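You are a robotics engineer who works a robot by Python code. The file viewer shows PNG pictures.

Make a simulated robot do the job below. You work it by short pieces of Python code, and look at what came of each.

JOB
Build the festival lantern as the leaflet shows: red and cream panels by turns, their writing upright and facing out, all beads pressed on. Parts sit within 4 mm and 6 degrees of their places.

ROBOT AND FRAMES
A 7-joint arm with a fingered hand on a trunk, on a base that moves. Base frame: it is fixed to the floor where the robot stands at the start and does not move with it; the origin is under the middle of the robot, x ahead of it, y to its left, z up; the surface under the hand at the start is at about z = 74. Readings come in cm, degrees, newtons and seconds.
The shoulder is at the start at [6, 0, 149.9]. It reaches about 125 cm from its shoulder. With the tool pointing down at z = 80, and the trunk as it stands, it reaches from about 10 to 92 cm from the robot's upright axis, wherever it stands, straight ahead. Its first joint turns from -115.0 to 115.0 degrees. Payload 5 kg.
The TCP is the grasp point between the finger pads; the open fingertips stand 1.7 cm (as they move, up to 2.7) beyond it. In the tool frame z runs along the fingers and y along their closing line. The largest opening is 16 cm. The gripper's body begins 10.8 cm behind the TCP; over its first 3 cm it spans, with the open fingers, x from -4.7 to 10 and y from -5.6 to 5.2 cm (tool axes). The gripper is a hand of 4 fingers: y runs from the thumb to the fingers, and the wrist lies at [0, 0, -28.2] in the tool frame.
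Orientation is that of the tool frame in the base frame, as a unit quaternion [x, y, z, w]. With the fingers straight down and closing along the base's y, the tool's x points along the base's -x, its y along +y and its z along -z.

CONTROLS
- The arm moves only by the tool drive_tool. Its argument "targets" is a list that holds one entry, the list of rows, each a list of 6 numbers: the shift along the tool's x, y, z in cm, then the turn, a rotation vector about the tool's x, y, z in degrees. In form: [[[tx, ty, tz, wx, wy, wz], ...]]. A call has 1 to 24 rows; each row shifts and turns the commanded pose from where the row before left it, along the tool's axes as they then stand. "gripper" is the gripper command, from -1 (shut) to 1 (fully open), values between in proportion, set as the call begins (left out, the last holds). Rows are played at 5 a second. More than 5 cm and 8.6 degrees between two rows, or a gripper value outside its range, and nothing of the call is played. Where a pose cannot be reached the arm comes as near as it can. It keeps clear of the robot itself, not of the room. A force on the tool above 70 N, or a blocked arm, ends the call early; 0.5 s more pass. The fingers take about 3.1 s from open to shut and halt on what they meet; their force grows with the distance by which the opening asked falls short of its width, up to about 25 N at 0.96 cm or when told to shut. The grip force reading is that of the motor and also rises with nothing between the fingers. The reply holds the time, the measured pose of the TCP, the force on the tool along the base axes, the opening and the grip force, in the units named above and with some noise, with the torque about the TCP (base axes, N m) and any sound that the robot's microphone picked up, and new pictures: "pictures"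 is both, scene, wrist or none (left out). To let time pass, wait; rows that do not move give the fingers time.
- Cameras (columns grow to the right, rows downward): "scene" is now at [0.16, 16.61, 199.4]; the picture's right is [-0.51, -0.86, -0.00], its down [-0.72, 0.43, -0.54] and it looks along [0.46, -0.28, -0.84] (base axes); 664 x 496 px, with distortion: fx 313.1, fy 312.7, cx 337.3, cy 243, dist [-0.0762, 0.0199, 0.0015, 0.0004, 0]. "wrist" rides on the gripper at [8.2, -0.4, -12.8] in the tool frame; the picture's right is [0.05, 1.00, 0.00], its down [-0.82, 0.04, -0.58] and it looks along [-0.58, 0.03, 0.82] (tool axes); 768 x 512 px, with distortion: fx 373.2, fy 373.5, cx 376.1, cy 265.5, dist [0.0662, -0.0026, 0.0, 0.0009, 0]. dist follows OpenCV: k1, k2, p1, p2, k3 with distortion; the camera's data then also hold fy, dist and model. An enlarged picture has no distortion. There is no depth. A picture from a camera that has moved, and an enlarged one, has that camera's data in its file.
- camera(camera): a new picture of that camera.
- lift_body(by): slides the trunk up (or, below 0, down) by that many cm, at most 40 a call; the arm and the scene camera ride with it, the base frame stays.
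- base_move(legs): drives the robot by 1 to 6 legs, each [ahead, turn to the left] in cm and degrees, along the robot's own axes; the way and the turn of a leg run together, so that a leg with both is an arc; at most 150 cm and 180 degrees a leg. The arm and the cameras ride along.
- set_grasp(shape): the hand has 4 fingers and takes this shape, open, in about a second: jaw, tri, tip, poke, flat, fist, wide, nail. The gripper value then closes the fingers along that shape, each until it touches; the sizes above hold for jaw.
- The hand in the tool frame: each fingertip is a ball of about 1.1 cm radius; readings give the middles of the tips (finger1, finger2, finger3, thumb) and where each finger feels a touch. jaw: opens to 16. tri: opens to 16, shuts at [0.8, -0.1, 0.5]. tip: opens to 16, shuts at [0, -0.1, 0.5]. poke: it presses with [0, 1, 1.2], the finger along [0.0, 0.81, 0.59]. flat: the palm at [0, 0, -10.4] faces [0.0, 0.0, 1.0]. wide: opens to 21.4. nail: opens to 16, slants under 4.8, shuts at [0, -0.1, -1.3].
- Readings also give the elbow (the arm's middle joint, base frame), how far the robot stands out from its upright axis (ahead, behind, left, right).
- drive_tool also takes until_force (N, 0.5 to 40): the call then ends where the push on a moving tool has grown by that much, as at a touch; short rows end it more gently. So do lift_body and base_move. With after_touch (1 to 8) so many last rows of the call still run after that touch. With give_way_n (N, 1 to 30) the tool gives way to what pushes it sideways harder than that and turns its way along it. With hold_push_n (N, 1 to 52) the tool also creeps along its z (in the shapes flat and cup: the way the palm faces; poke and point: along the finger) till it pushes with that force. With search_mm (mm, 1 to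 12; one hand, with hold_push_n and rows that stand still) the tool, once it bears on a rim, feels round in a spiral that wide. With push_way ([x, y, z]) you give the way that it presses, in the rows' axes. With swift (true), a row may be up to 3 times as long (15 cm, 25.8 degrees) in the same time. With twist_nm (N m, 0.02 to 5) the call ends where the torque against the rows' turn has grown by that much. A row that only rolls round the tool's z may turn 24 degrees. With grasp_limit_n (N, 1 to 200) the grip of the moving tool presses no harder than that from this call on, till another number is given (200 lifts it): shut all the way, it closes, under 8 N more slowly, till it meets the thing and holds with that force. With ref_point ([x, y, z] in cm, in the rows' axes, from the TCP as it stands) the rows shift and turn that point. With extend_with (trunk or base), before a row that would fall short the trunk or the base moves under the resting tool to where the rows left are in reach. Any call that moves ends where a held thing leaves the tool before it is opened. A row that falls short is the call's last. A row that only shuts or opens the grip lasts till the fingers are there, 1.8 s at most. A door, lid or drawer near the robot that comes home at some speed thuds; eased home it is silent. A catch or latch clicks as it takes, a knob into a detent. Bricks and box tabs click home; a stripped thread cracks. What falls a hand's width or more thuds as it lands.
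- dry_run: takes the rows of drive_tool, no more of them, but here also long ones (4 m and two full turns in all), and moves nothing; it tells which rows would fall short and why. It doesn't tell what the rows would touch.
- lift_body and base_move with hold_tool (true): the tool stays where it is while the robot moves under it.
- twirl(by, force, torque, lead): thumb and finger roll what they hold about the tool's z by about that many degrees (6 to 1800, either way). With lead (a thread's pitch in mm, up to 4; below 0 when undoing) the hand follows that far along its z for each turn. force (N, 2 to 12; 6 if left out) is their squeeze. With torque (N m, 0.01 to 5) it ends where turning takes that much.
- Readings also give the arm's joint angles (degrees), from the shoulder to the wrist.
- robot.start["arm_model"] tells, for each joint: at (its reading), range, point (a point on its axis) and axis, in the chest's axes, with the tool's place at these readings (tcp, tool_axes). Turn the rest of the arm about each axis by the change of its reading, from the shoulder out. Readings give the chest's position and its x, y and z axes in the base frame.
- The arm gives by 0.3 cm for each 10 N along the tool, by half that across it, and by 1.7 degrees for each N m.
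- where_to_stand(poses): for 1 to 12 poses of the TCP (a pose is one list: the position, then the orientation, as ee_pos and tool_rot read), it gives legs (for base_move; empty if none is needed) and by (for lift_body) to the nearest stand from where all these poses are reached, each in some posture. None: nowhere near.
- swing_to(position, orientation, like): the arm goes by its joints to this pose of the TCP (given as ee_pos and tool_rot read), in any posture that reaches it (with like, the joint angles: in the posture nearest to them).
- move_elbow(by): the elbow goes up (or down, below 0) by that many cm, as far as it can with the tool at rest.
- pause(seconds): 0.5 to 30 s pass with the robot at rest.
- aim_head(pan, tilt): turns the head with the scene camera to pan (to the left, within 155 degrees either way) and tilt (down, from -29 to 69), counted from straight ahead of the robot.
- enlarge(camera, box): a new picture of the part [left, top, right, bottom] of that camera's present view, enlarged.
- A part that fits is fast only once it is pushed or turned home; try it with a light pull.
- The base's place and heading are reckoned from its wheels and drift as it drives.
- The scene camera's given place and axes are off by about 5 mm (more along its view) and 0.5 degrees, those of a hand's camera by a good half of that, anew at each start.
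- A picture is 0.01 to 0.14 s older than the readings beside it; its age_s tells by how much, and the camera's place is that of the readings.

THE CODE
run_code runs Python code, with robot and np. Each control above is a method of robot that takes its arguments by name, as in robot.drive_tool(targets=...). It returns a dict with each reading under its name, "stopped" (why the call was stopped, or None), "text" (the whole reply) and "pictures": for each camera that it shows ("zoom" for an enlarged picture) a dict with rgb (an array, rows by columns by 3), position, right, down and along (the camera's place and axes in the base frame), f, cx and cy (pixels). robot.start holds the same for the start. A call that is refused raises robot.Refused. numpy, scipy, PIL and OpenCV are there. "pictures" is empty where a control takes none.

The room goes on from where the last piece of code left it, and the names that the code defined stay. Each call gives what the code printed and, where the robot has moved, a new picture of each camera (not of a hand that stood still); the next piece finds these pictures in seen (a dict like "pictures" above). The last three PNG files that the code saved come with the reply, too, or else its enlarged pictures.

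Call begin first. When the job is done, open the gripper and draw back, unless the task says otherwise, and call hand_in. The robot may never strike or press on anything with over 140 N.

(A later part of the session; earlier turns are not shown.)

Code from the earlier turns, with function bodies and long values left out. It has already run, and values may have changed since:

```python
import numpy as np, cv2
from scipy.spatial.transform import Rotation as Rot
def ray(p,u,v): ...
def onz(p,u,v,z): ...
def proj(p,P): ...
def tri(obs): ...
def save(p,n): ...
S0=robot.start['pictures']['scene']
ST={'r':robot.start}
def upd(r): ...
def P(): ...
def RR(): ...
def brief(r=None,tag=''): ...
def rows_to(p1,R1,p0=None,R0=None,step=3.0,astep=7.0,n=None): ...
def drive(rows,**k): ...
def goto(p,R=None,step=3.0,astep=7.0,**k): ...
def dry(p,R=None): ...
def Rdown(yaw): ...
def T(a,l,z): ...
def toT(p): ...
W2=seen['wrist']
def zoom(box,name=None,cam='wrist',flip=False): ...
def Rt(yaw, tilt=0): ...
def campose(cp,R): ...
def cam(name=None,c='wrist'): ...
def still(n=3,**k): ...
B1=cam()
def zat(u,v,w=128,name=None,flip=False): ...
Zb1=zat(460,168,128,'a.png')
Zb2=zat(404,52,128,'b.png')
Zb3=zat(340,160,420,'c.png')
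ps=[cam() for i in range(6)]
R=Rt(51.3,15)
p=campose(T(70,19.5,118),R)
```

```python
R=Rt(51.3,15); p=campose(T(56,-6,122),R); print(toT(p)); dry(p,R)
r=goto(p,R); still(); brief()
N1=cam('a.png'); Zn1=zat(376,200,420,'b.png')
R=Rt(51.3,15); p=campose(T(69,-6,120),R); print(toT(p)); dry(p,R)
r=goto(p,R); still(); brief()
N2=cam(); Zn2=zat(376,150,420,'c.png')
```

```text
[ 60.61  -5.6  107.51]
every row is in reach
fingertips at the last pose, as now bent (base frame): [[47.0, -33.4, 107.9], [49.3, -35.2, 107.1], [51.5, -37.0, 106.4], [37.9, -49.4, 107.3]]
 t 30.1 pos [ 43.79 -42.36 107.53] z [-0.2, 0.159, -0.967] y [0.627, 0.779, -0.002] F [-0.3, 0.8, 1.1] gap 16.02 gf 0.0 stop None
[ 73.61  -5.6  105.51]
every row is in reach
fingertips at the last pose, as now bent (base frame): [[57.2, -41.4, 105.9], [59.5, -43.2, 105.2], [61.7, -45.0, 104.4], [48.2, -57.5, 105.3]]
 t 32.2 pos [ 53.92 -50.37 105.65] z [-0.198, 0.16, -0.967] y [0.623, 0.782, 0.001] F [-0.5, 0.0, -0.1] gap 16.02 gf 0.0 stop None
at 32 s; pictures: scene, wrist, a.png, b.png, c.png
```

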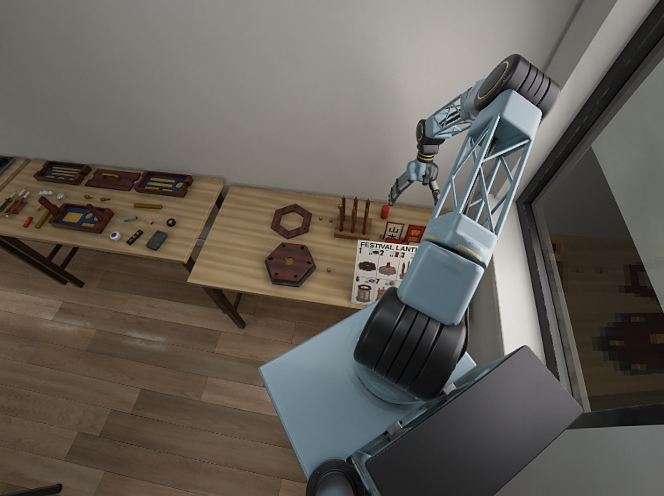

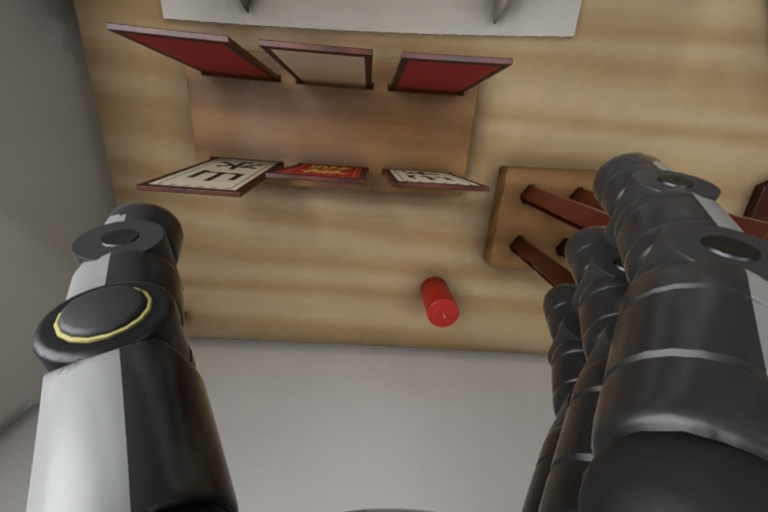

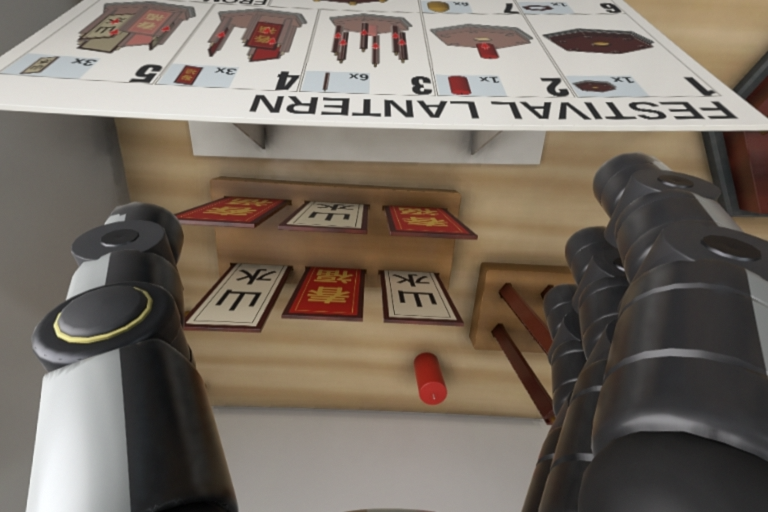

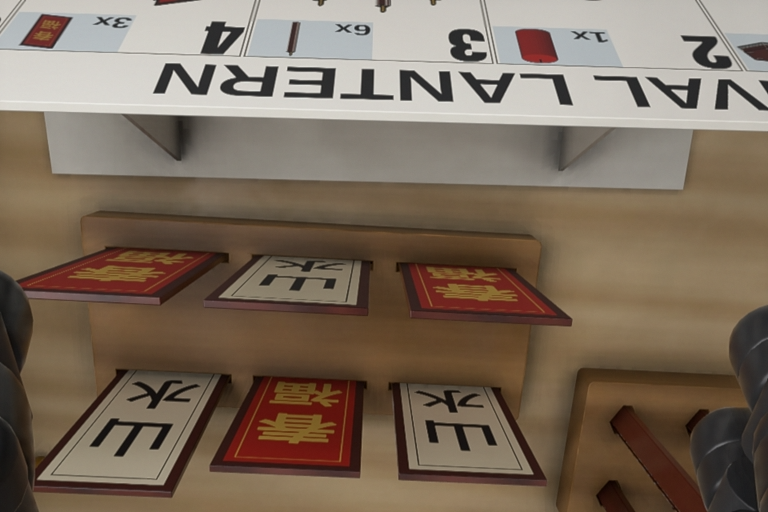

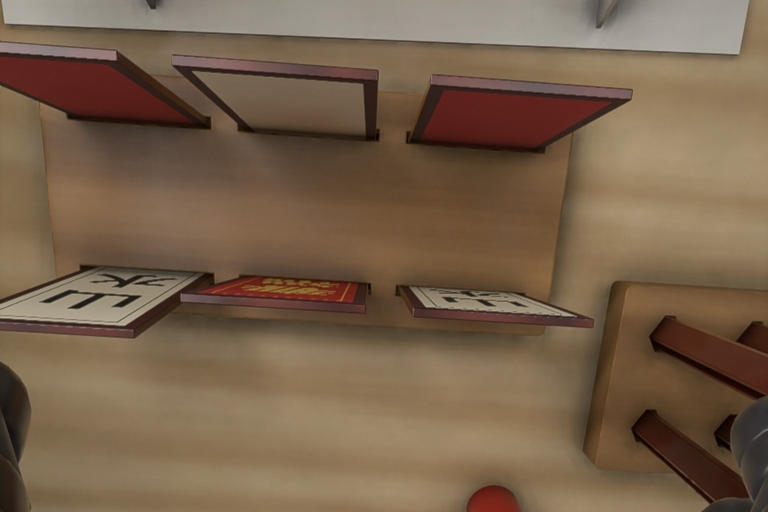

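```python
print('leaflet corner', toT(tri([(W2,493,334),(S0,355.5,237.5)])[0]))
r=goto(T(68,10,112),Rt(51.3,0),step=4)
r=goto(T(60,46,108),Rt(51.3,0),step=4)
BC=T(54,44.5,77.5)
CAL=[]
def viewpose(target,yaw,tilt,dist,v=170):
    R=Rt(yaw,tilt)
    ang=np.radians(35.3)+np.arctan((v-265.5)/373.)
    d=R.apply([-np.sin(ang),0,np.cos(ang)])
    return campose(np.array(target)-d*dist,R),R
for i,(yaw,tilt,dist) in enumerate([(141.3,0,33),(51.3,-10,33),(-38.7,0,33),(-128.7,10,33)]):
    p,R=viewpose(BC,yaw,tilt,dist); print(toT(p))
    r=goto(p,R); still(4); brief(); print(ST['r']['joint angles'])
    w=cam(); uv=proj(w,BC); z=zat(uv[0],uv[1],400,f'c{i}.png'); CAL.append((w,z,ST['r']))
```

```text
leaflet corner [56.87 15.36 99.24]
[53.6  40.91 95.52]
 t 40.1 pos [67.46 -1.73 95.72] z [-0.002, 0.004, -1.0] y [-0.776, 0.63, 0.004] F [-0.2, -0.3, -0.3] gap 16.02 gf 0.1 stop None
[22.7, 68.7, 26.0, 102.7, -66.8, 26.2, -89.0]
[47.33 44.9  94.62]
 t 44.0 pos [65.09  5.58 94.69] z [0.141, -0.11, -0.984] y [0.624, 0.782, 0.001] F [0.2, -0.5, 0.4] gap 16.02 gf 0.1 stop None
[-17.3, 64.7, -9.6, 110.1, -34.3, -1.1, -3.6]
[54.4  48.09 95.52]
 t 47.9 pos [72.32  3.45 95.61] z [-0.006, 0.004, -1.0] y [0.782, -0.623, -0.007] F [0.4, 0.5, 0.8] gap 16.02 gf 0.2 stop None
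[-4.3, 66.4, -1.9, 94.6, 6.0, 19.4, 36.5]
[54.41 44.1  95.87]
 t 51.8 pos [70.21  0.46 95.82] z [0.141, -0.109, -0.984] y [-0.627, -0.779, -0.004] F [-0.5, 0.6, 0.3] gap 16.02 gf 0.0 stop None
[-14.3, 65.2, -13.2, 104.5, 49.9, 5.8, 88.8]
at 52 s; pictures: scene, wrist, c1.png, c2.png, c3.png
```

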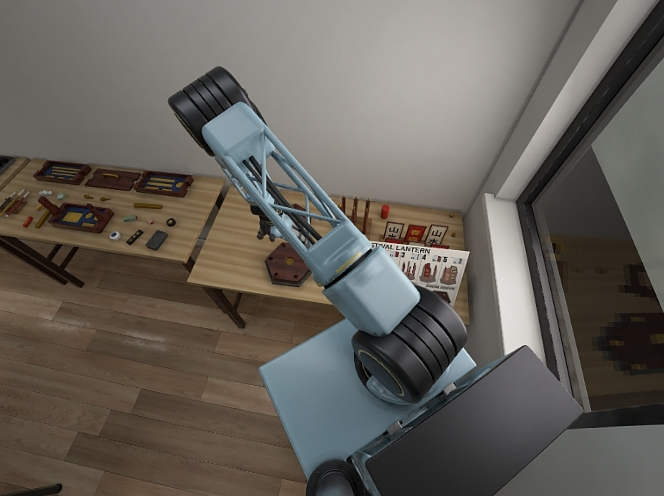

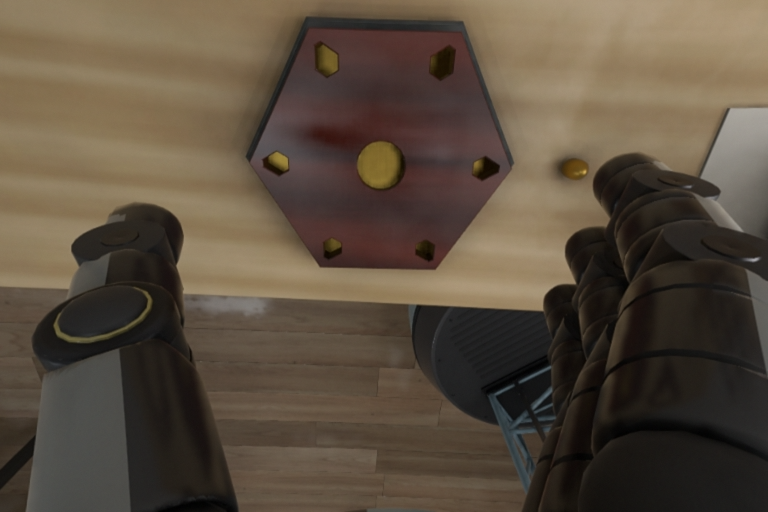

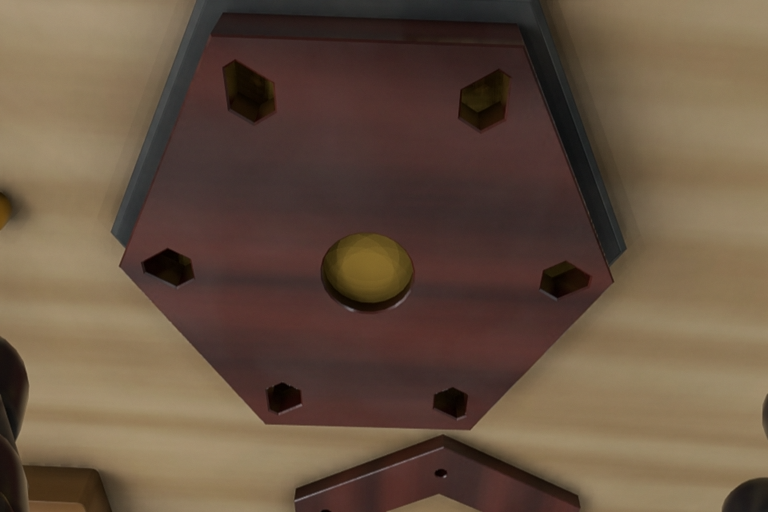

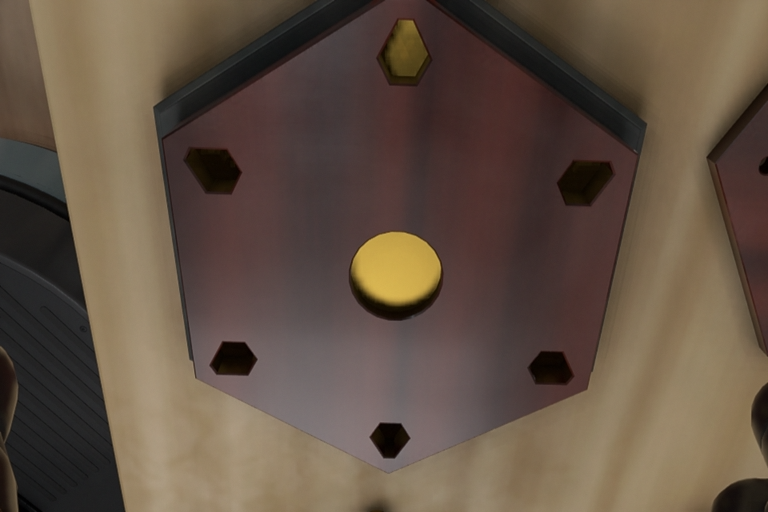

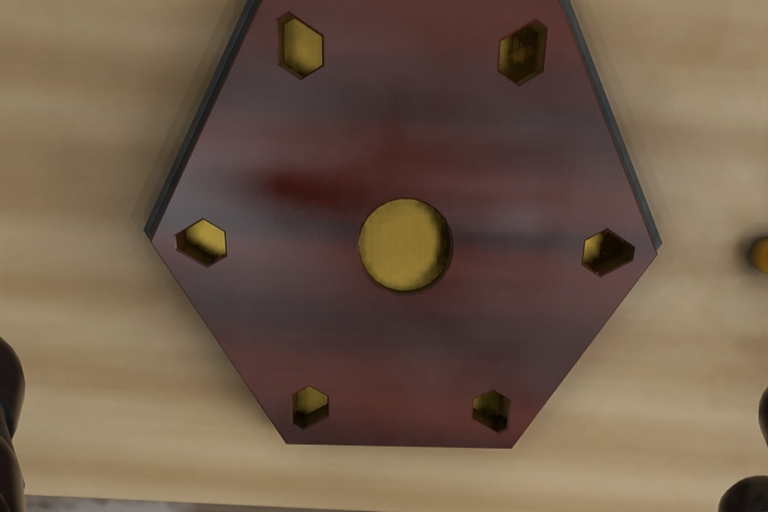

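```python
c1,c2,c3=CAL[1][1],CAL[2][1],CAL[3][1]
X,e=tri([(Zb3,384,261),(c1,367,272),(c2,396,275),(c3,405,245)]); print(toT(X),e)
z0=X[2]
for uv in [(315,214),(393,171),(498,239),(494,291),(382,351),(308,304),(577,270)]:
    print(toT(onz(Zb1,*uv,z0)))
for uv in [(312,206),(430,135),(474,168),(468,314),(388,358),(308,306),(499,69)]:
    print(toT(onz(Zb2,*uv,z0)))
print([toT(onz(Zb3,*uv,z0)) for uv in [(100,255),(252,497),(517,500),(660,270)]])
save(CAL[0][1],'a.png')
```

```text
[54.56 43.79 78.22] [0.14, 0.01, 0.02, 0.11]
[53.96 51.48 78.22]
[53.43 52.36 78.22]
[54.14 53.68 78.22]
[54.75 53.69 78.22]
[55.51 52.41 78.22]
[55.   51.48 78.22]
[54.46 54.66 78.22]
[46.73 47.06 78.22]
[45.93 48.33 78.22]
[46.24 48.84 78.22]
[47.75 48.87 78.22]
[48.26 48.   78.22]
[47.76 47.07 78.22]
[45.23 49.05 78.22]
[array([54.92, 33.15, 78.22]), array([64.16, 38.84, 78.22]), array([63.85, 49.62, 78.22]), array([54.46, 54.57, 78.22])]
at 52 s; pictures: a.png
```

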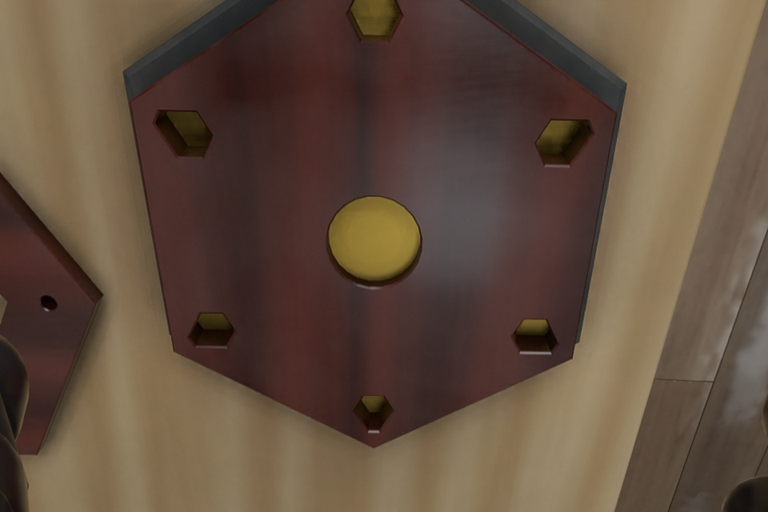

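```python
BC=T(54.56,43.8,78.2)
for i,(yaw,tilt,dist,v) in enumerate([(-128.7,-15,25,200),(-128.7,30,25,200),(-68.7,0,48,170),(20,0,22,170),(51.3,0,48,250),(111.3,15,23,200)]):
    p,R=viewpose(BC,yaw,tilt,dist,v); print(toT(p))
    assert p[2]>84
    r=goto(p,R); still(4); brief()
    w=cam(); uv=proj(w,BC); z=zat(uv[0],uv[1],min(480,400*33/dist)); CAL.append((w,z,ST['r']))
from scipy.optimize import least_squares
from scipy.ndimage import map_coordinates, gaussian_filter1d
CC=np.zeros(6)
def corr(p,c=None):
    c=CC if c is None else c
    if p.get('corr'): return p
    M=np.stack([p['right'],p['down'],p['along']],1)
    U,_,Vt=np.linalg.svd(M); M=U@Vt
    q=dict(p); M2=M@Rot.from_rotvec(np.radians(c[3:6])).as_matrix()
    q['position']=np.array(p['position'])+M@c[:3]; q['right'],q['down'],q['along']=M2.T; q['corr']=True
    return q
def hexholes(b):
    cx,cy,z,phi,ri,wi,rm,wm,ro,wo,Rc=b
    segs=[]
    poly=np.array([[ri,-wi],[rm,-wm],[ro,-wo],[ro,wo],[rm,wm],[ri,wi]])
    for k in range(6):
        a=np.radians(phi+60*k); M=np.array([[np.cos(a),-np.sin(a)],[np.sin(a),np.cos(a)]])
        q=poly@M.T+[cx,cy]; q=np.c_[q,np.full(6,z)]
        for j in range(6): segs.append((q[j],q[(j+1)%6]))
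    for j in range(12):
        a=j*np.pi/6; d=0.06
        segs.append((np.array([cx+Rc*np.cos(a-d),cy+Rc*np.sin(a-d),z]),np.array([cx+Rc*np.cos(a+d),cy+Rc*np.sin(a+d),z])))
    return np.array(segs)
def findedges(p,segs,win,mode='outer',rel=0.35,frac=(0.25,0.75),minG=1.5):
    # segs CCW seen from above; returns list of (i, point, normal)
    img=p['rgb'].astype(np.float32); H,W=img.shape[:2]; out=[]
    a=proj(p,segs[:,0]).reshape(-1,2); b=proj(p,segs[:,1]).reshape(-1,2)
    s=np.arange(-win-2,win+2.01,0.25)
    for i in range(len(segs)):
        t=b[i]-a[i]; ln=np.linalg.norm(t)
        if ln<2: continue
        t/=ln; n=np.array([-t[1],t[0]])   # outward for CCW seen from above
        fs=np.linspace(frac[0],frac[1],max(3,int(ln*(frac[1]-frac[0]))))
        pts=a[i]+np.outer(fs,b[i]-a[i])
        G=pts[:,None,:]+s[None,:,None]*n
        if G.min()<1 or G[...,0].max()>W-2 or G[...,1].max()>H-2: continue
        prof=np.stack([map_coordinates(img[...,c],[G[...,1],G[...,0]],order=1).mean(0) for c in range(3)],1)
        g=np.linalg.norm(gaussian_filter1d(prof,2.5,axis=0,order=1),axis=1)*4
        idx=[j for j in range(8,len(s)-8) if g[j]>=g[j-1] and g[j]>g[j+1] and g[j]>max(minG,rel*g[8:-8].max())]
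        if not idx: continue
        j=idx[-1] if mode=='outer' else (idx[0] if mode=='inner' else (max(idx,key=lambda j:g[j]) if mode=='max' else min(idx,key=lambda j:abs(s[j]))))
        d=s[j]+0.25*0.5*(g[j-1]-g[j+1])/(g[j-1]-2*g[j]+g[j+1]-1e-9)
        out.append((i,(a[i]+b[i])/2+d*n,n))
    return out
def draw(p,segs,name=None,col=(0,255,0),img=None):
    im=p['rgb'].copy() if img is None else img
    segs=np.array(segs)
    a=proj(p,segs[:,0]).reshape(-1,2); b=proj(p,segs[:,1]).reshape(-1,2)
    for x,y in zip(a,b):
        if np.abs(np.r_[x,y]).max()<1e4: cv2.line(im,tuple(int(v) for v in np.round(x*16)),tuple(int(v) for v in np.round(y*16)),col,1,cv2.LINE_AA,4)
    if name: save(im,name)
    return im
views=[Zb3]+[c[1] for c in CAL]
b=np.array([BC[0],BC[1],78.2,51.3+1.2,7.65,0.52,8.55,1.04,9.85,0.31,1.95]); c=np.zeros(6)
for it,win in enumerate([9,7,5,4,3,3]):
    obs=[findedges(corr(v,c),hexholes(b),win,'max' if it<2 else 'outer') for v in views]
    def res(x):
        S=hexholes(x[:11]); mid=S.mean(1); o=[]
        for v,ob in zip(views,obs):
            uv=proj(corr(v,x[11:]),mid)
            o+= [float((uv[i]-q)@n) for i,q,n in ob]
        return np.r_[o,x[11:14]/0.3,x[14:17]/0.3]
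    s=least_squares(res,np.r_[b,c],loss='soft_l1',f_scale=0.7); b=s.x[:11]; c=s.x[11:]
    print(win,np.round(np.median(np.abs(s.fun)),2),len(s.fun),toT(b[:3]),np.round(b[3:],3),np.round(c,3))
print(np.round(np.sqrt(np.diag(np.linalg.inv(s.jac.T@s.jac)))*0.7,3).tolist())
k=0
for ob in obs: print(len(ob),np.round(np.median(np.abs(s.fun[k:k+len(ob)])),2),end=' | '); k+=len(ob)
draw(corr(views[0],c),hexholes(b),'a.png'); draw(corr(views[-1],c),hexholes(b),'b.png'); draw(corr(Zb1,c),hexholes(b),'c.png');
```

```text
[59.51 43.4  87.01]
 t 53.9 pos [73.46 -3.4  86.87] z [-0.204, 0.161, -0.966] y [-0.621, -0.784, 0.0] F [-0.3, 0.6, -0.4] gap 16.02 gf 0.1 stop None
[51.83 43.4  87.93]
 t 56.6 pos [67.57  1.39 87.92] z [0.39, -0.315, -0.865] y [-0.632, -0.775, -0.002] F [-0.7, -0.1, -0.2] gap 16.02 gf 0.1 stop None
[ 59.38  51.35 110.23]
 t 60.0 pos [ 78.58   3.16 110.4 ] z [-0.003, -0.005, -1.0] y [0.365, -0.931, 0.003] F [-0.2, -0.3, -0.3] gap 16.02 gf 0.0 stop None
[55.06 43.97 85.95]
 t 64.0 pos [70.22 -0.17 85.94] z [-0.004, 0.005, -1.0] y [0.94, 0.341, -0.002] F [0.2, 1.8, -0.1] gap 16.02 gf 0.0 stop None
[ 36.67  44.2  105.69]
 t 67.1 pos [ 56.4   11.81 105.51] z [0.007, 0.002, -1.0] y [0.626, 0.779, 0.006] F [-0.3, 0.6, -0.3] gap 16.02 gf 0.0 stop None
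[54.45 44.42 86.34]
 t 70.3 pos [70.13  0.5  86.45] z [-0.244, -0.097, -0.965] y [-0.367, 0.93, -0.001] F [-0.1, 0.2, 1.1] gap 16.02 gf 0.1 stop None
9 1.08 518 [54.49 43.75 78.09] [52.1   7.66 -1.6  10.95  4.52  9.79 -4.61  1.99] [ 0.09 -0.17 -0.13 -0.15 -0.32  0.43]
7 1.42 365 [54.49 43.74 78.03] [51.05  7.66  2.21 11.31  1.22  9.79 -1.13  1.99] [ 0.11 -0.16 -0.05 -0.08 -0.33  0.41]
5 0.97 420 [54.5  43.74 78.09] [  51.12    7.65  120.23    0.67 -113.6     9.78   96.67    2.06] [ 0.1  -0.15 -0.17 -0.09 -0.34  0.43]
4 0.85 137 [54.5  43.75 78.13] [-1012.86  1567.61  1090.11   644.88  -811.23  -432.42   395.57     2.06] [ 0.08 -0.16 -0.14 -0.12 -0.31  0.47]
3 0.78 136 [54.5  43.75 78.16] [-24284.17  -2669.42 -12302.14   1738.76   -250.78   -586.49    831.12      2.06] [ 0.08 -0.18 -0.08 -0.14 -0.31  0.44]
3 0.73 135 [54.5  43.76 78.17] [-115547.45   57919.64   -3319.15   -9904.56   -4725.02   -5689.36  -13509.6        2.06] [ 0.08 -0.19 -0.1  -0.16 -0.32  0.49]
Traceback (most recent call last):
  File "code15", line 72, in <module>
    print(np.round(np.sqrt(np.diag(np.linalg.inv(s.jac.T@s.jac)))*0.7,3).tolist())
                                   ~~~~~~~~~~~~~^^^^^^^^^^^^^^^
numpy.linalg.LinAlgError: Singular matrix
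at 70 s; pictures: scene, wrist, 094_zoom.png, 098_zoom.png, 102_zoom.png
```

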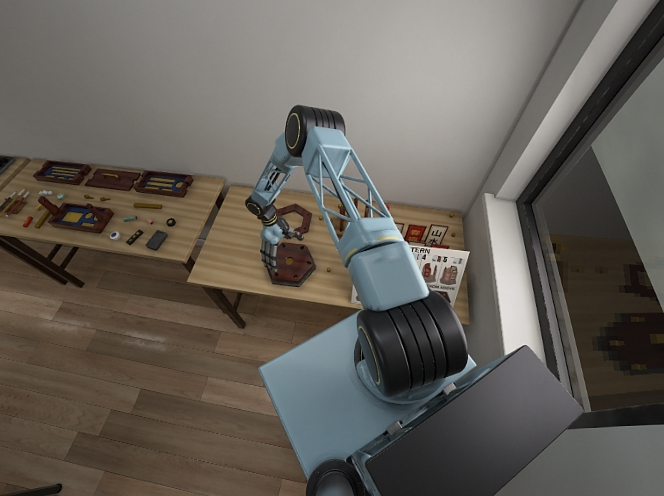

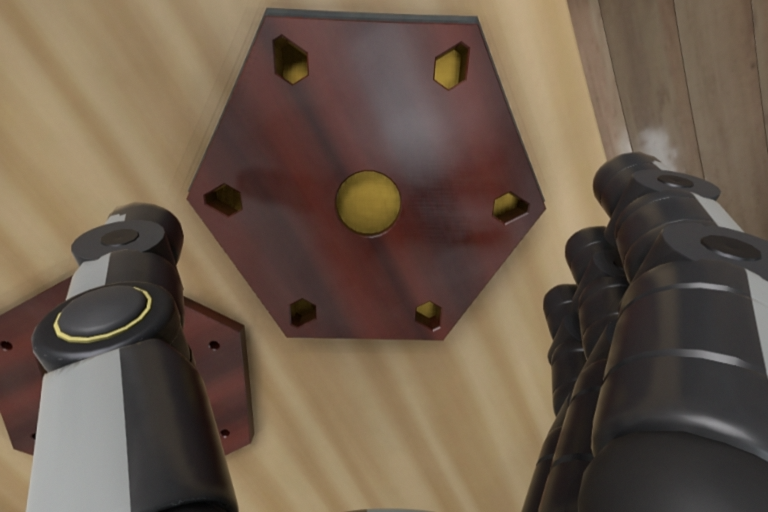

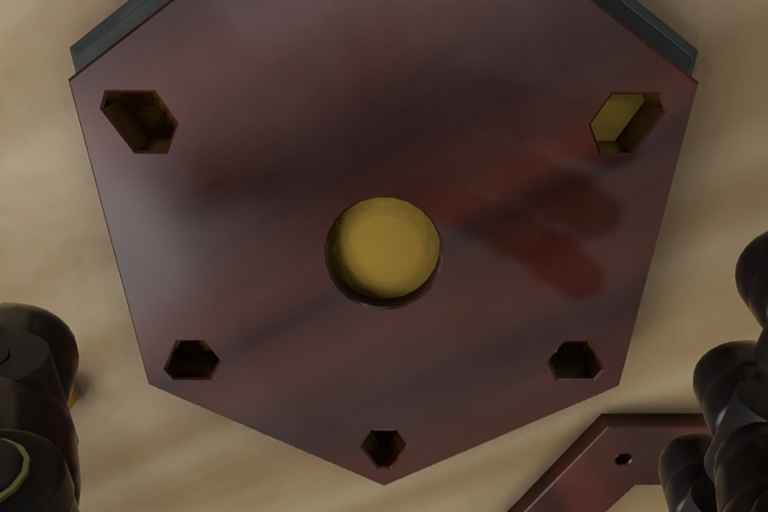

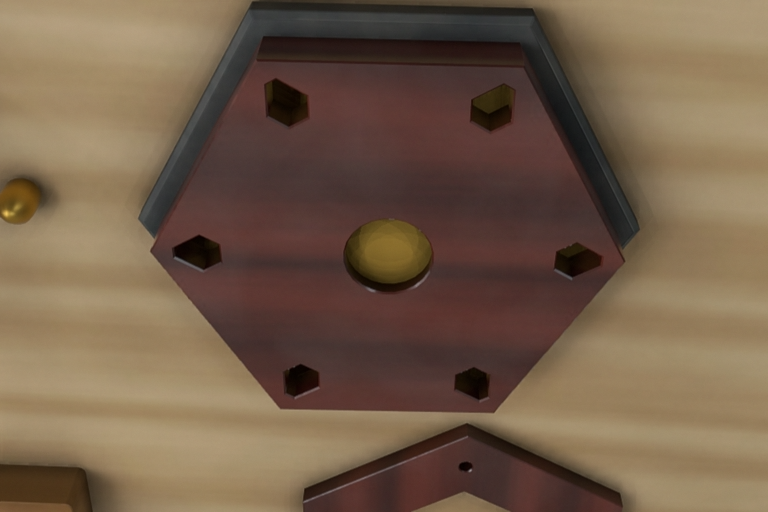

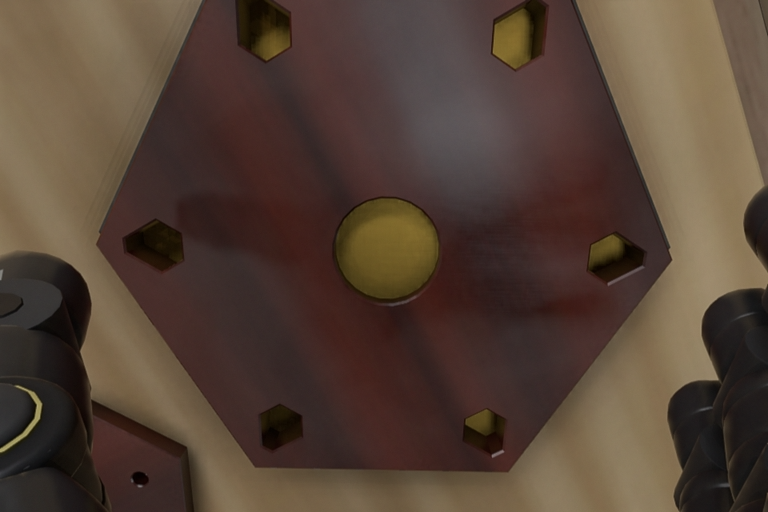

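```python
def keypoly(d0,d1,d2,d3):
    ns=np.radians([180,240,300,0,60,120]); ds=[d3,d2,d1,d0,d1,d2]; out=[]
    for j in range(6):
        k=(j+1)%6
        out.append(np.linalg.solve([[np.cos(ns[j]),np.sin(ns[j])],[np.cos(ns[k]),np.sin(ns[k])]],[ds[j],ds[k]]))
    return np.array(out)
def rot2(a): a=np.radians(a); return np.array([[np.cos(a),-np.sin(a)],[np.sin(a),np.cos(a)]])
def hexholes(b):
    cx,cy,z,phi,d0,d1,d2,d3,Rc=b
    segs=[]; poly=keypoly(d0,d1,d2,d3)+[8.5,0]
    for k in range(6):
        q=poly@rot2(phi+60*k).T+[cx,cy]; q=np.c_[q,np.full(6,z)]
        for j in range(6): segs.append((q[j],q[(j+1)%6]))
    for j in range(12):
        a=j*np.pi/6; d=0.06
        segs.append((np.array([cx+Rc*np.cos(a-d),cy+Rc*np.sin(a-d),z]),np.array([cx+Rc*np.cos(a+d),cy+Rc*np.sin(a+d),z])))
    return np.array(segs)
def edgeres(p,S,ob):
    if not ob: return np.zeros(0)
    I=[o[0] for o in ob]; Q=np.array([o[1] for o in ob])
    a=proj(p,S[I,0]).reshape(-1,2); b_=proj(p,S[I,1]).reshape(-1,2); t=b_-a; t/=np.linalg.norm(t,axis=1)[:,None]
    return (Q-a)[:,0]*(-t[:,1])+(Q-a)[:,1]*t[:,0]
b=np.array([*T(54.5,43.75,78.1),52.3,1.33,0.93,0.88,0.85,2.05]); c=np.array([0.09,-0.17,-0.13,-0.15,-0.32,0.43])
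for it,win in enumerate([7,5,4,3,3]):
    obs=[findedges(corr(v,c),hexholes(b),win,'max' if it<1 else 'outer') for v in views]
    def res(x):
        S=hexholes(x[:9])
        return np.concatenate([edgeres(corr(v,x[9:]),S,ob) for v,ob in zip(views,obs)]+[x[9:12]/0.3,x[12:15]/0.3])
    s=least_squares(res,np.r_[b,c],loss='soft_l1',f_scale=0.7); b=s.x[:9]; c=s.x[9:]
    print(win,np.round(np.median(np.abs(s.fun)),2),len(s.fun),toT(b[:3]),np.round(b[3:],3).tolist(),np.round(c,3).tolist())
print(np.round(np.sqrt(np.diag(np.linalg.inv(s.jac.T@s.jac)))*0.7,3).tolist())
for v,ob in zip(views,obs):
    ss=least_squares(lambda x: edgeres(corr(v,c),hexholes(np.r_[b[:4]+x,b[4:]]),ob),np.zeros(4),loss='soft_l1',f_scale=0.7)
    print(len(ob),np.round(np.median(np.abs(ss.fun)),2),np.round(ss.x,3).tolist())
draw(corr(views[0],c),hexholes(b),'a.png'); draw(corr(views[-1],c),hexholes(b),'b.png'); draw(corr(Zb1,c),hexholes(b),'c.png');
```

```text
7 1.05 521 [54.49 43.75 78.09] [52.136, 1.29, 0.879, 0.86, 0.839, 2.0] [0.093, -0.162, -0.136, -0.149, -0.322, 0.423]
5 0.93 519 [54.5  43.76 78.13] [52.124, 1.296, 0.894, 0.891, 0.893, 2.051] [0.071, -0.205, -0.062, -0.178, -0.3, 0.449]
4 0.88 518 [54.5  43.76 78.14] [52.115, 1.296, 0.897, 0.89, 0.892, 2.06] [0.068, -0.198, -0.079, -0.174, -0.298, 0.461]
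3 0.85 516 [54.5  43.76 78.14] [52.081, 1.291, 0.895, 0.892, 0.897, 2.062] [0.056, -0.209, -0.065, -0.186, -0.286, 0.499]
3 0.85 516 [54.5  43.76 78.14] [52.092, 1.292, 0.897, 0.891, 0.896, 2.062] [0.054, -0.208, -0.069, -0.186, -0.283, 0.494]
[0.003, 0.003, 0.013, 0.062, 0.012, 0.007, 0.006, 0.011, 0.005, 0.012, 0.015, 0.034, 0.023, 0.021, 0.06]
48 0.39 [0.049, 0.067, 0.005, 0.007]
45 0.47 [0.009, 0.008, -0.056, -0.136]
48 0.36 [0.052, -0.062, 0.012, 0.046]
48 0.15 [-0.003, 0.041, 0.085, -0.035]
48 0.45 [-0.053, -0.028, -0.072, 0.017]
44 0.26 [0.036, 0.072, -0.063, -0.024]
48 0.32 [-0.024, 0.001, 0.048, 0.068]
48 0.21 [0.059, 0.054, 0.042, 0.001]
42 0.45 [-0.026, -0.011, 0.042, 0.06]
48 0.32 [0.028, -0.01, 0.012, 0.012]
43 0.37 [-0.086, -0.028, 0.058, -0.106]
at 70 s; pictures: a.png, b.png, c.png
```

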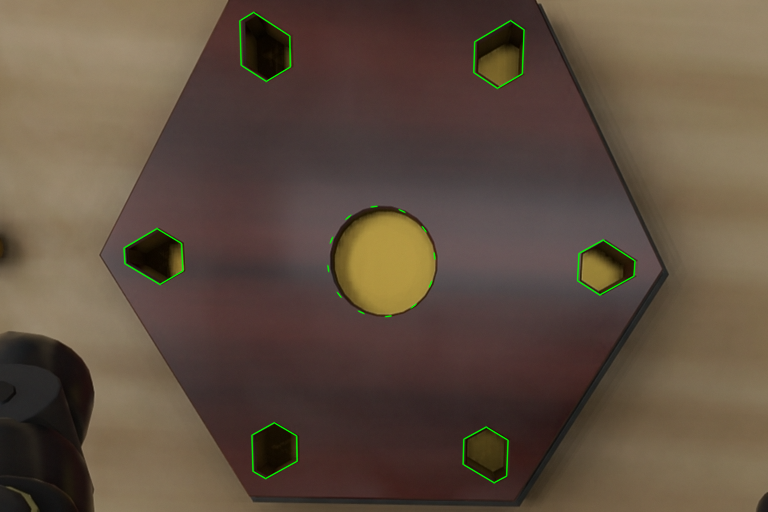

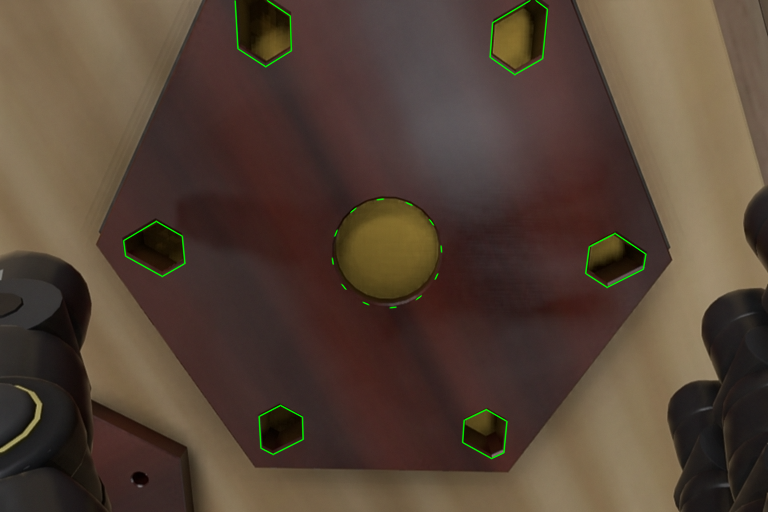

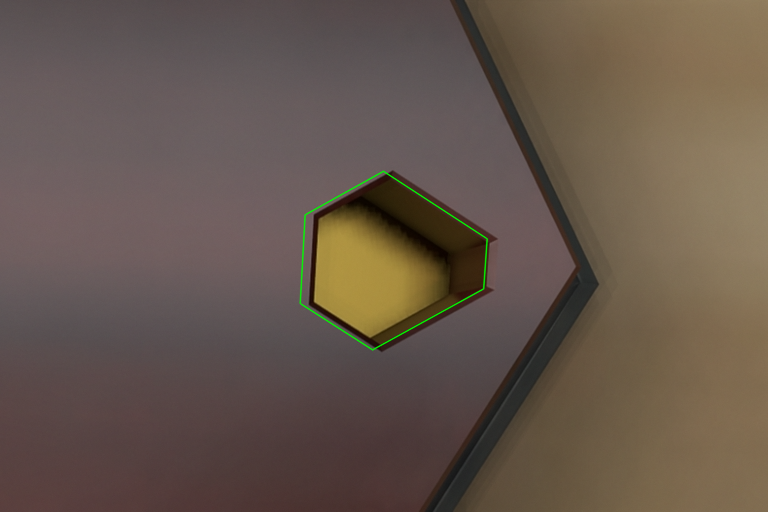

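```python
CC=c.copy(); BM=b.copy(); BC=BM[:3].copy(); PHI=BM[3]
r=goto(P()+[0,0,12]); r=goto(T(55,62,100),Rdown(-20),step=4)
ims=[];ims2=[]
for sh in ['jaw','tri','tip']:
    r=upd(robot.set_grasp(shape=sh)); print(sh,r['fingertips'],r['finger_gap'])
    for g in [-0.5,-0.78]:
        r=still(1,gripper=g); r=still(4); print(g,r['fingertips'],r['finger_gap'],r['grip_force'])
    ims.append(cam()['rgb'])
    s_=cam(c='scene'); uv=proj(s_,P()+[0,0,7])
    ims2.append(zoom([uv[0]-40,uv[1]-30,uv[0]+40,uv[1]+30],cam='scene')['rgb'])
save(np.concatenate(ims,1),'a.png'); save(np.concatenate(ims2,1),'b.png')
```

```text
jaw [[3.0, 8.98, 0.6], [0.03, 9.02, 0.62], [-3.01, 9.02, 0.61], [0.0, -9.25, 0.42]] 16.02
-0.5 [[3.02, 2.94, 0.64], [0.03, 2.96, 0.64], [-3.02, 2.97, 0.59], [0.01, -3.19, 0.36]] 4.07 0.1
-0.78 [[3.01, 1.93, 0.65], [-0.02, 2.0, 0.66], [-3.01, 2.0, 0.58], [0.03, -2.19, 0.39]] 1.67 0.0
tri [[3.02, 8.67, 0.7], [-0.01, 8.65, 0.63], [-2.98, 11.38, -0.76], [-0.04, -8.82, 0.61]] 15.87
-0.5 [[3.04, 3.14, 0.62], [-0.04, 3.08, 0.56], [-2.92, 12.49, -1.51], [0.06, -3.33, 0.4]] 4.1 0.0
-0.78 [[3.01, 1.93, 0.65], [0.02, 1.96, 0.56], [-3.02, 12.29, -1.29], [0.01, -2.23, 0.43]] 1.65 0.1
tip [[3.04, 11.41, -0.68], [-0.02, 8.89, 0.68], [-3.0, 12.24, -1.4], [-0.06, -8.8, 0.63]] 15.9
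-0.5 [[2.99, 12.49, -1.53], [0.07, 3.03, 0.53], [-3.04, 12.53, -1.4], [0.0, -3.34, 0.36]] 4.02 0.2
-0.78 [[3.0, 12.26, -1.2], [0.03, 1.93, 0.73], [-3.03, 12.49, -1.54], [-0.02, -2.1, 0.5]] 1.55 0.1
at 98 s; pictures: scene, wrist, b.png
```

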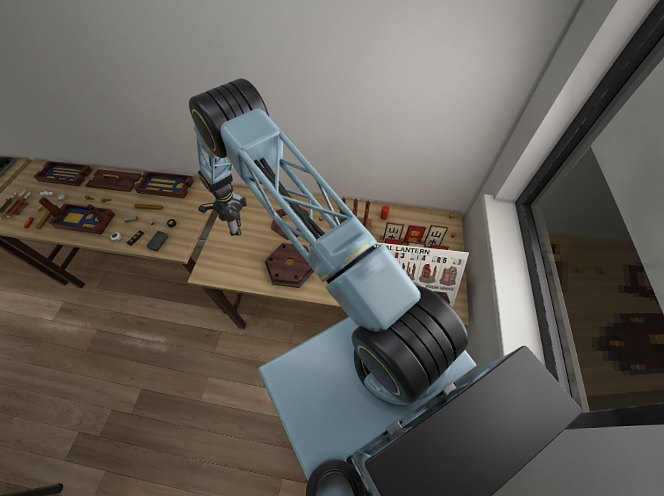

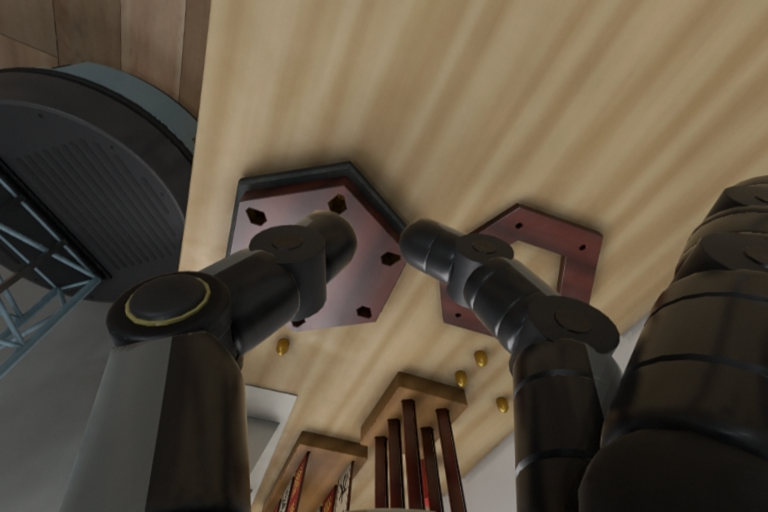

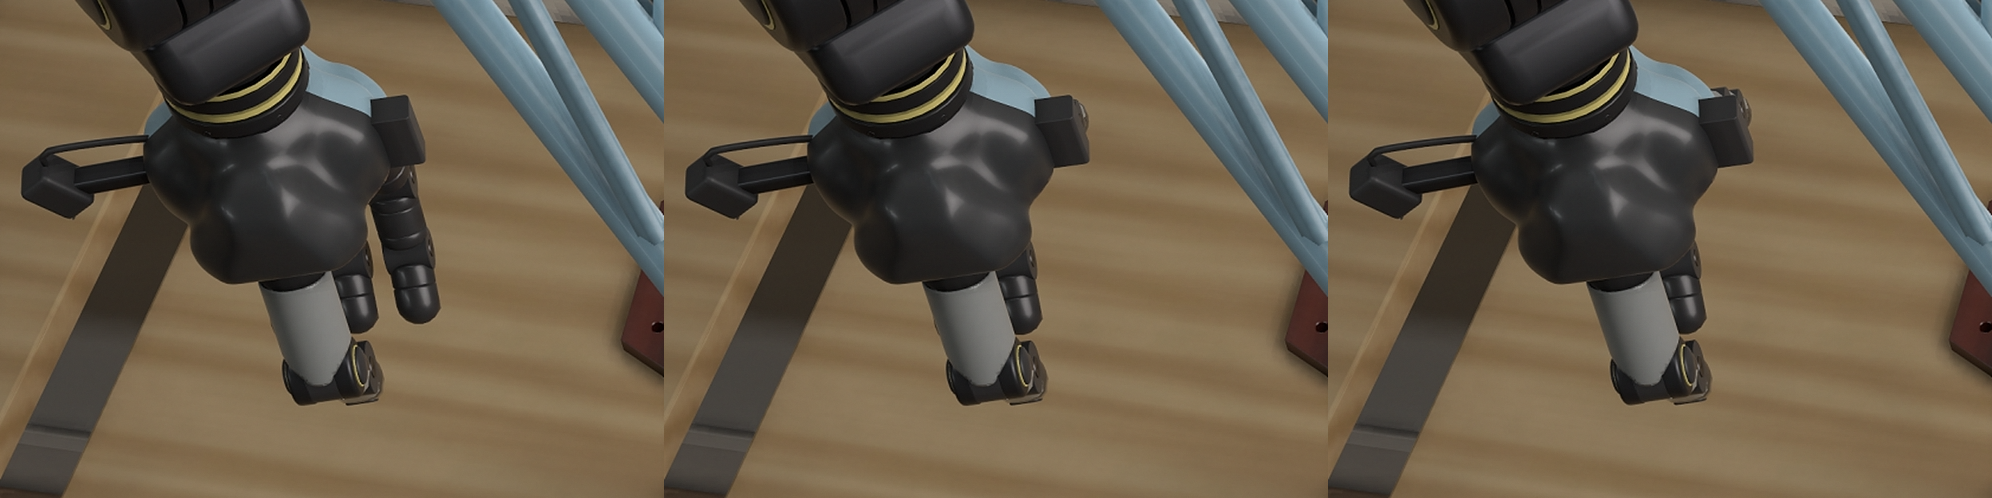

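```python
save(ims[0],'a.png'); save(ims[1],'b.png')
w=seen['wrist']
def tool2w(q,r=None):
    r=r or ST['r']; return np.array(r['ee_pos'])+Rot.from_quat(r['tool_rot']).apply(q)
def w2tool(X,r=None):
    r=r or ST['r']; return Rot.from_quat(r['tool_rot']).inv().apply(np.array(X)-np.array(r['ee_pos']))
print(w2tool(w['position']), RR().inv().apply([w['right'],w['down'],w['along']]).round(4).tolist())
z=zat(376,270,330)
zc=corr(z); im=z['rgb'].copy()
for q in [ST['r']['fingertips'][1],ST['r']['fingertips'][3]]:
    X=tool2w(q); uv=proj(zc,X); rad=1.1*z['f']/np.linalg.norm(X-zc['position'])
    cv2.circle(im,(int(uv[0]),int(uv[1])),int(rad),(0,255,0),1)
save(im,'c.png')
# finger joints on plane x=0
for nm,uv,x in [('thumb dist joint',(287,243),1.2),('thumb mid joint',(167,300),1.4),('f2 dist',(485,247),1.1),('f2 mid',(572,320),1.2)]:
    o,d=ray(corr(w),*uv); o2=w2tool(o); d2=RR().inv().apply(d); print(nm,o2+d2*(x-o2[0])/d2[0])
```

```text
[  8.24  -0.57 -12.83] [[0.0513, 0.9986, 0.0019], [-0.8163, 0.0429, -0.576], [-0.5753, 0.028, 0.8174]]
thumb dist joint [ 1.2  -3.44 -1.33]
thumb mid joint [ 1.4  -5.99 -4.8 ]
f2 dist [ 1.1   3.82 -0.97]
f2 mid [ 1.2   5.31 -4.87]
at 98 s; pictures: a.png, b.png, c.png
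```

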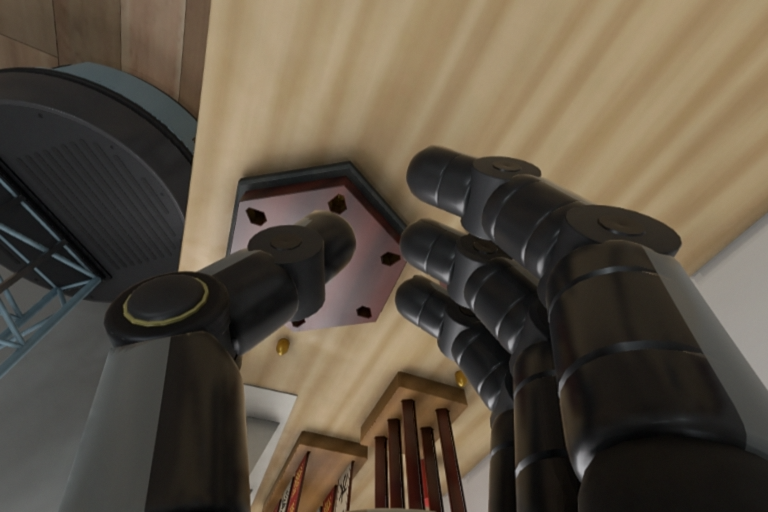

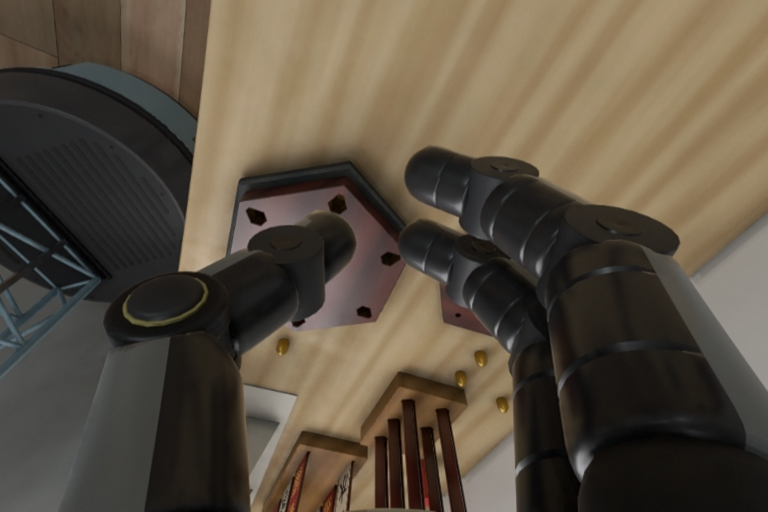

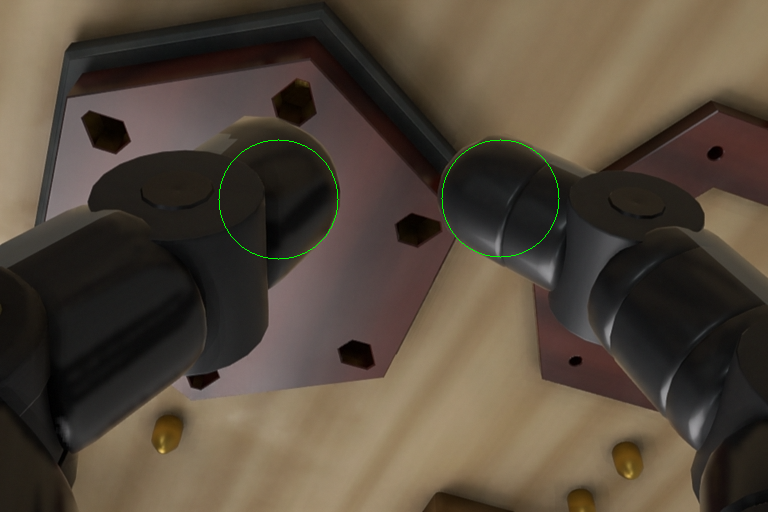

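```python
r=upd(robot.set_grasp(shape='jaw'))
r=goto(T(62,50,108),Rdown(20),step=4)
r=upd(robot.lift_body(by=-15,hold_tool=True)); print(r['text'])
def look(target,yaw,tilt,dist,v=170,w=300,name=None,zmin=97,**k):
    p,R=viewpose(target,yaw,tilt,dist,v); print('look at',toT(p))
    assert p[2]>=zmin
    goto(p,R,**k); still(3)
    wv=corr(cam()); uv=proj(wv,target); return corr(zat(uv[0],uv[1],w,name))
PC=T(76.5,19,88)
Q1=look(PC,51.3,-10,26,200,330,'a.png')
Q2=look(PC,-38.7,0,26,200,330,'b.png')
print(ST['r']['joint angles'],ST['r']['elbow'])
```

```text
t: 103.0
ee_pos: [79.4, 0.01, 108.1]
tool_rot: [0.576, 0.818, -0.001, -0.002]
wrist_force: [0.0, -0.2, -1.3]
wrist_torque: [0.01, 0.05, 0.05]
finger_gap: 15.97
grip_force: 0.1
shape: jaw
fingertips: [[3.04, 8.75, 1.0], [-0.03, 9.02, 0.62], [-2.98, 9.07, 0.65], [0.05, -9.29, 0.41]]
joint angles: [9.2, 47.0, 13.5, 90.8, -14.0, 44.0, -9.4]
elbow: [44.91, -5.23, 166.43]
trunk travel left (down, up): [-71.0, 28.0]
robot x, y, heading: [-0.09, -0.08, 0.1]
stands out: [90.6, 31.0, 35.0, 35.0]
chest position: [-0.0, -0.01, 135.53]
chest axes: [[1.0, 0.0, -0.0001], [0.0, 1.0, -0.0001], [0.0001, 0.0001, 1.0]]
head pan, tilt: [-29.9, 57.1]
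look at [71.76 19.4  98.03]
look at [76.9  21.93 98.7 ]
[23.8, 54.4, -1.1, 88.3, 1.4, 37.4, 13.0] [45.26, -17.73, 161.19]
at 110 s; pictures: scene, wrist, a.png, b.png
```

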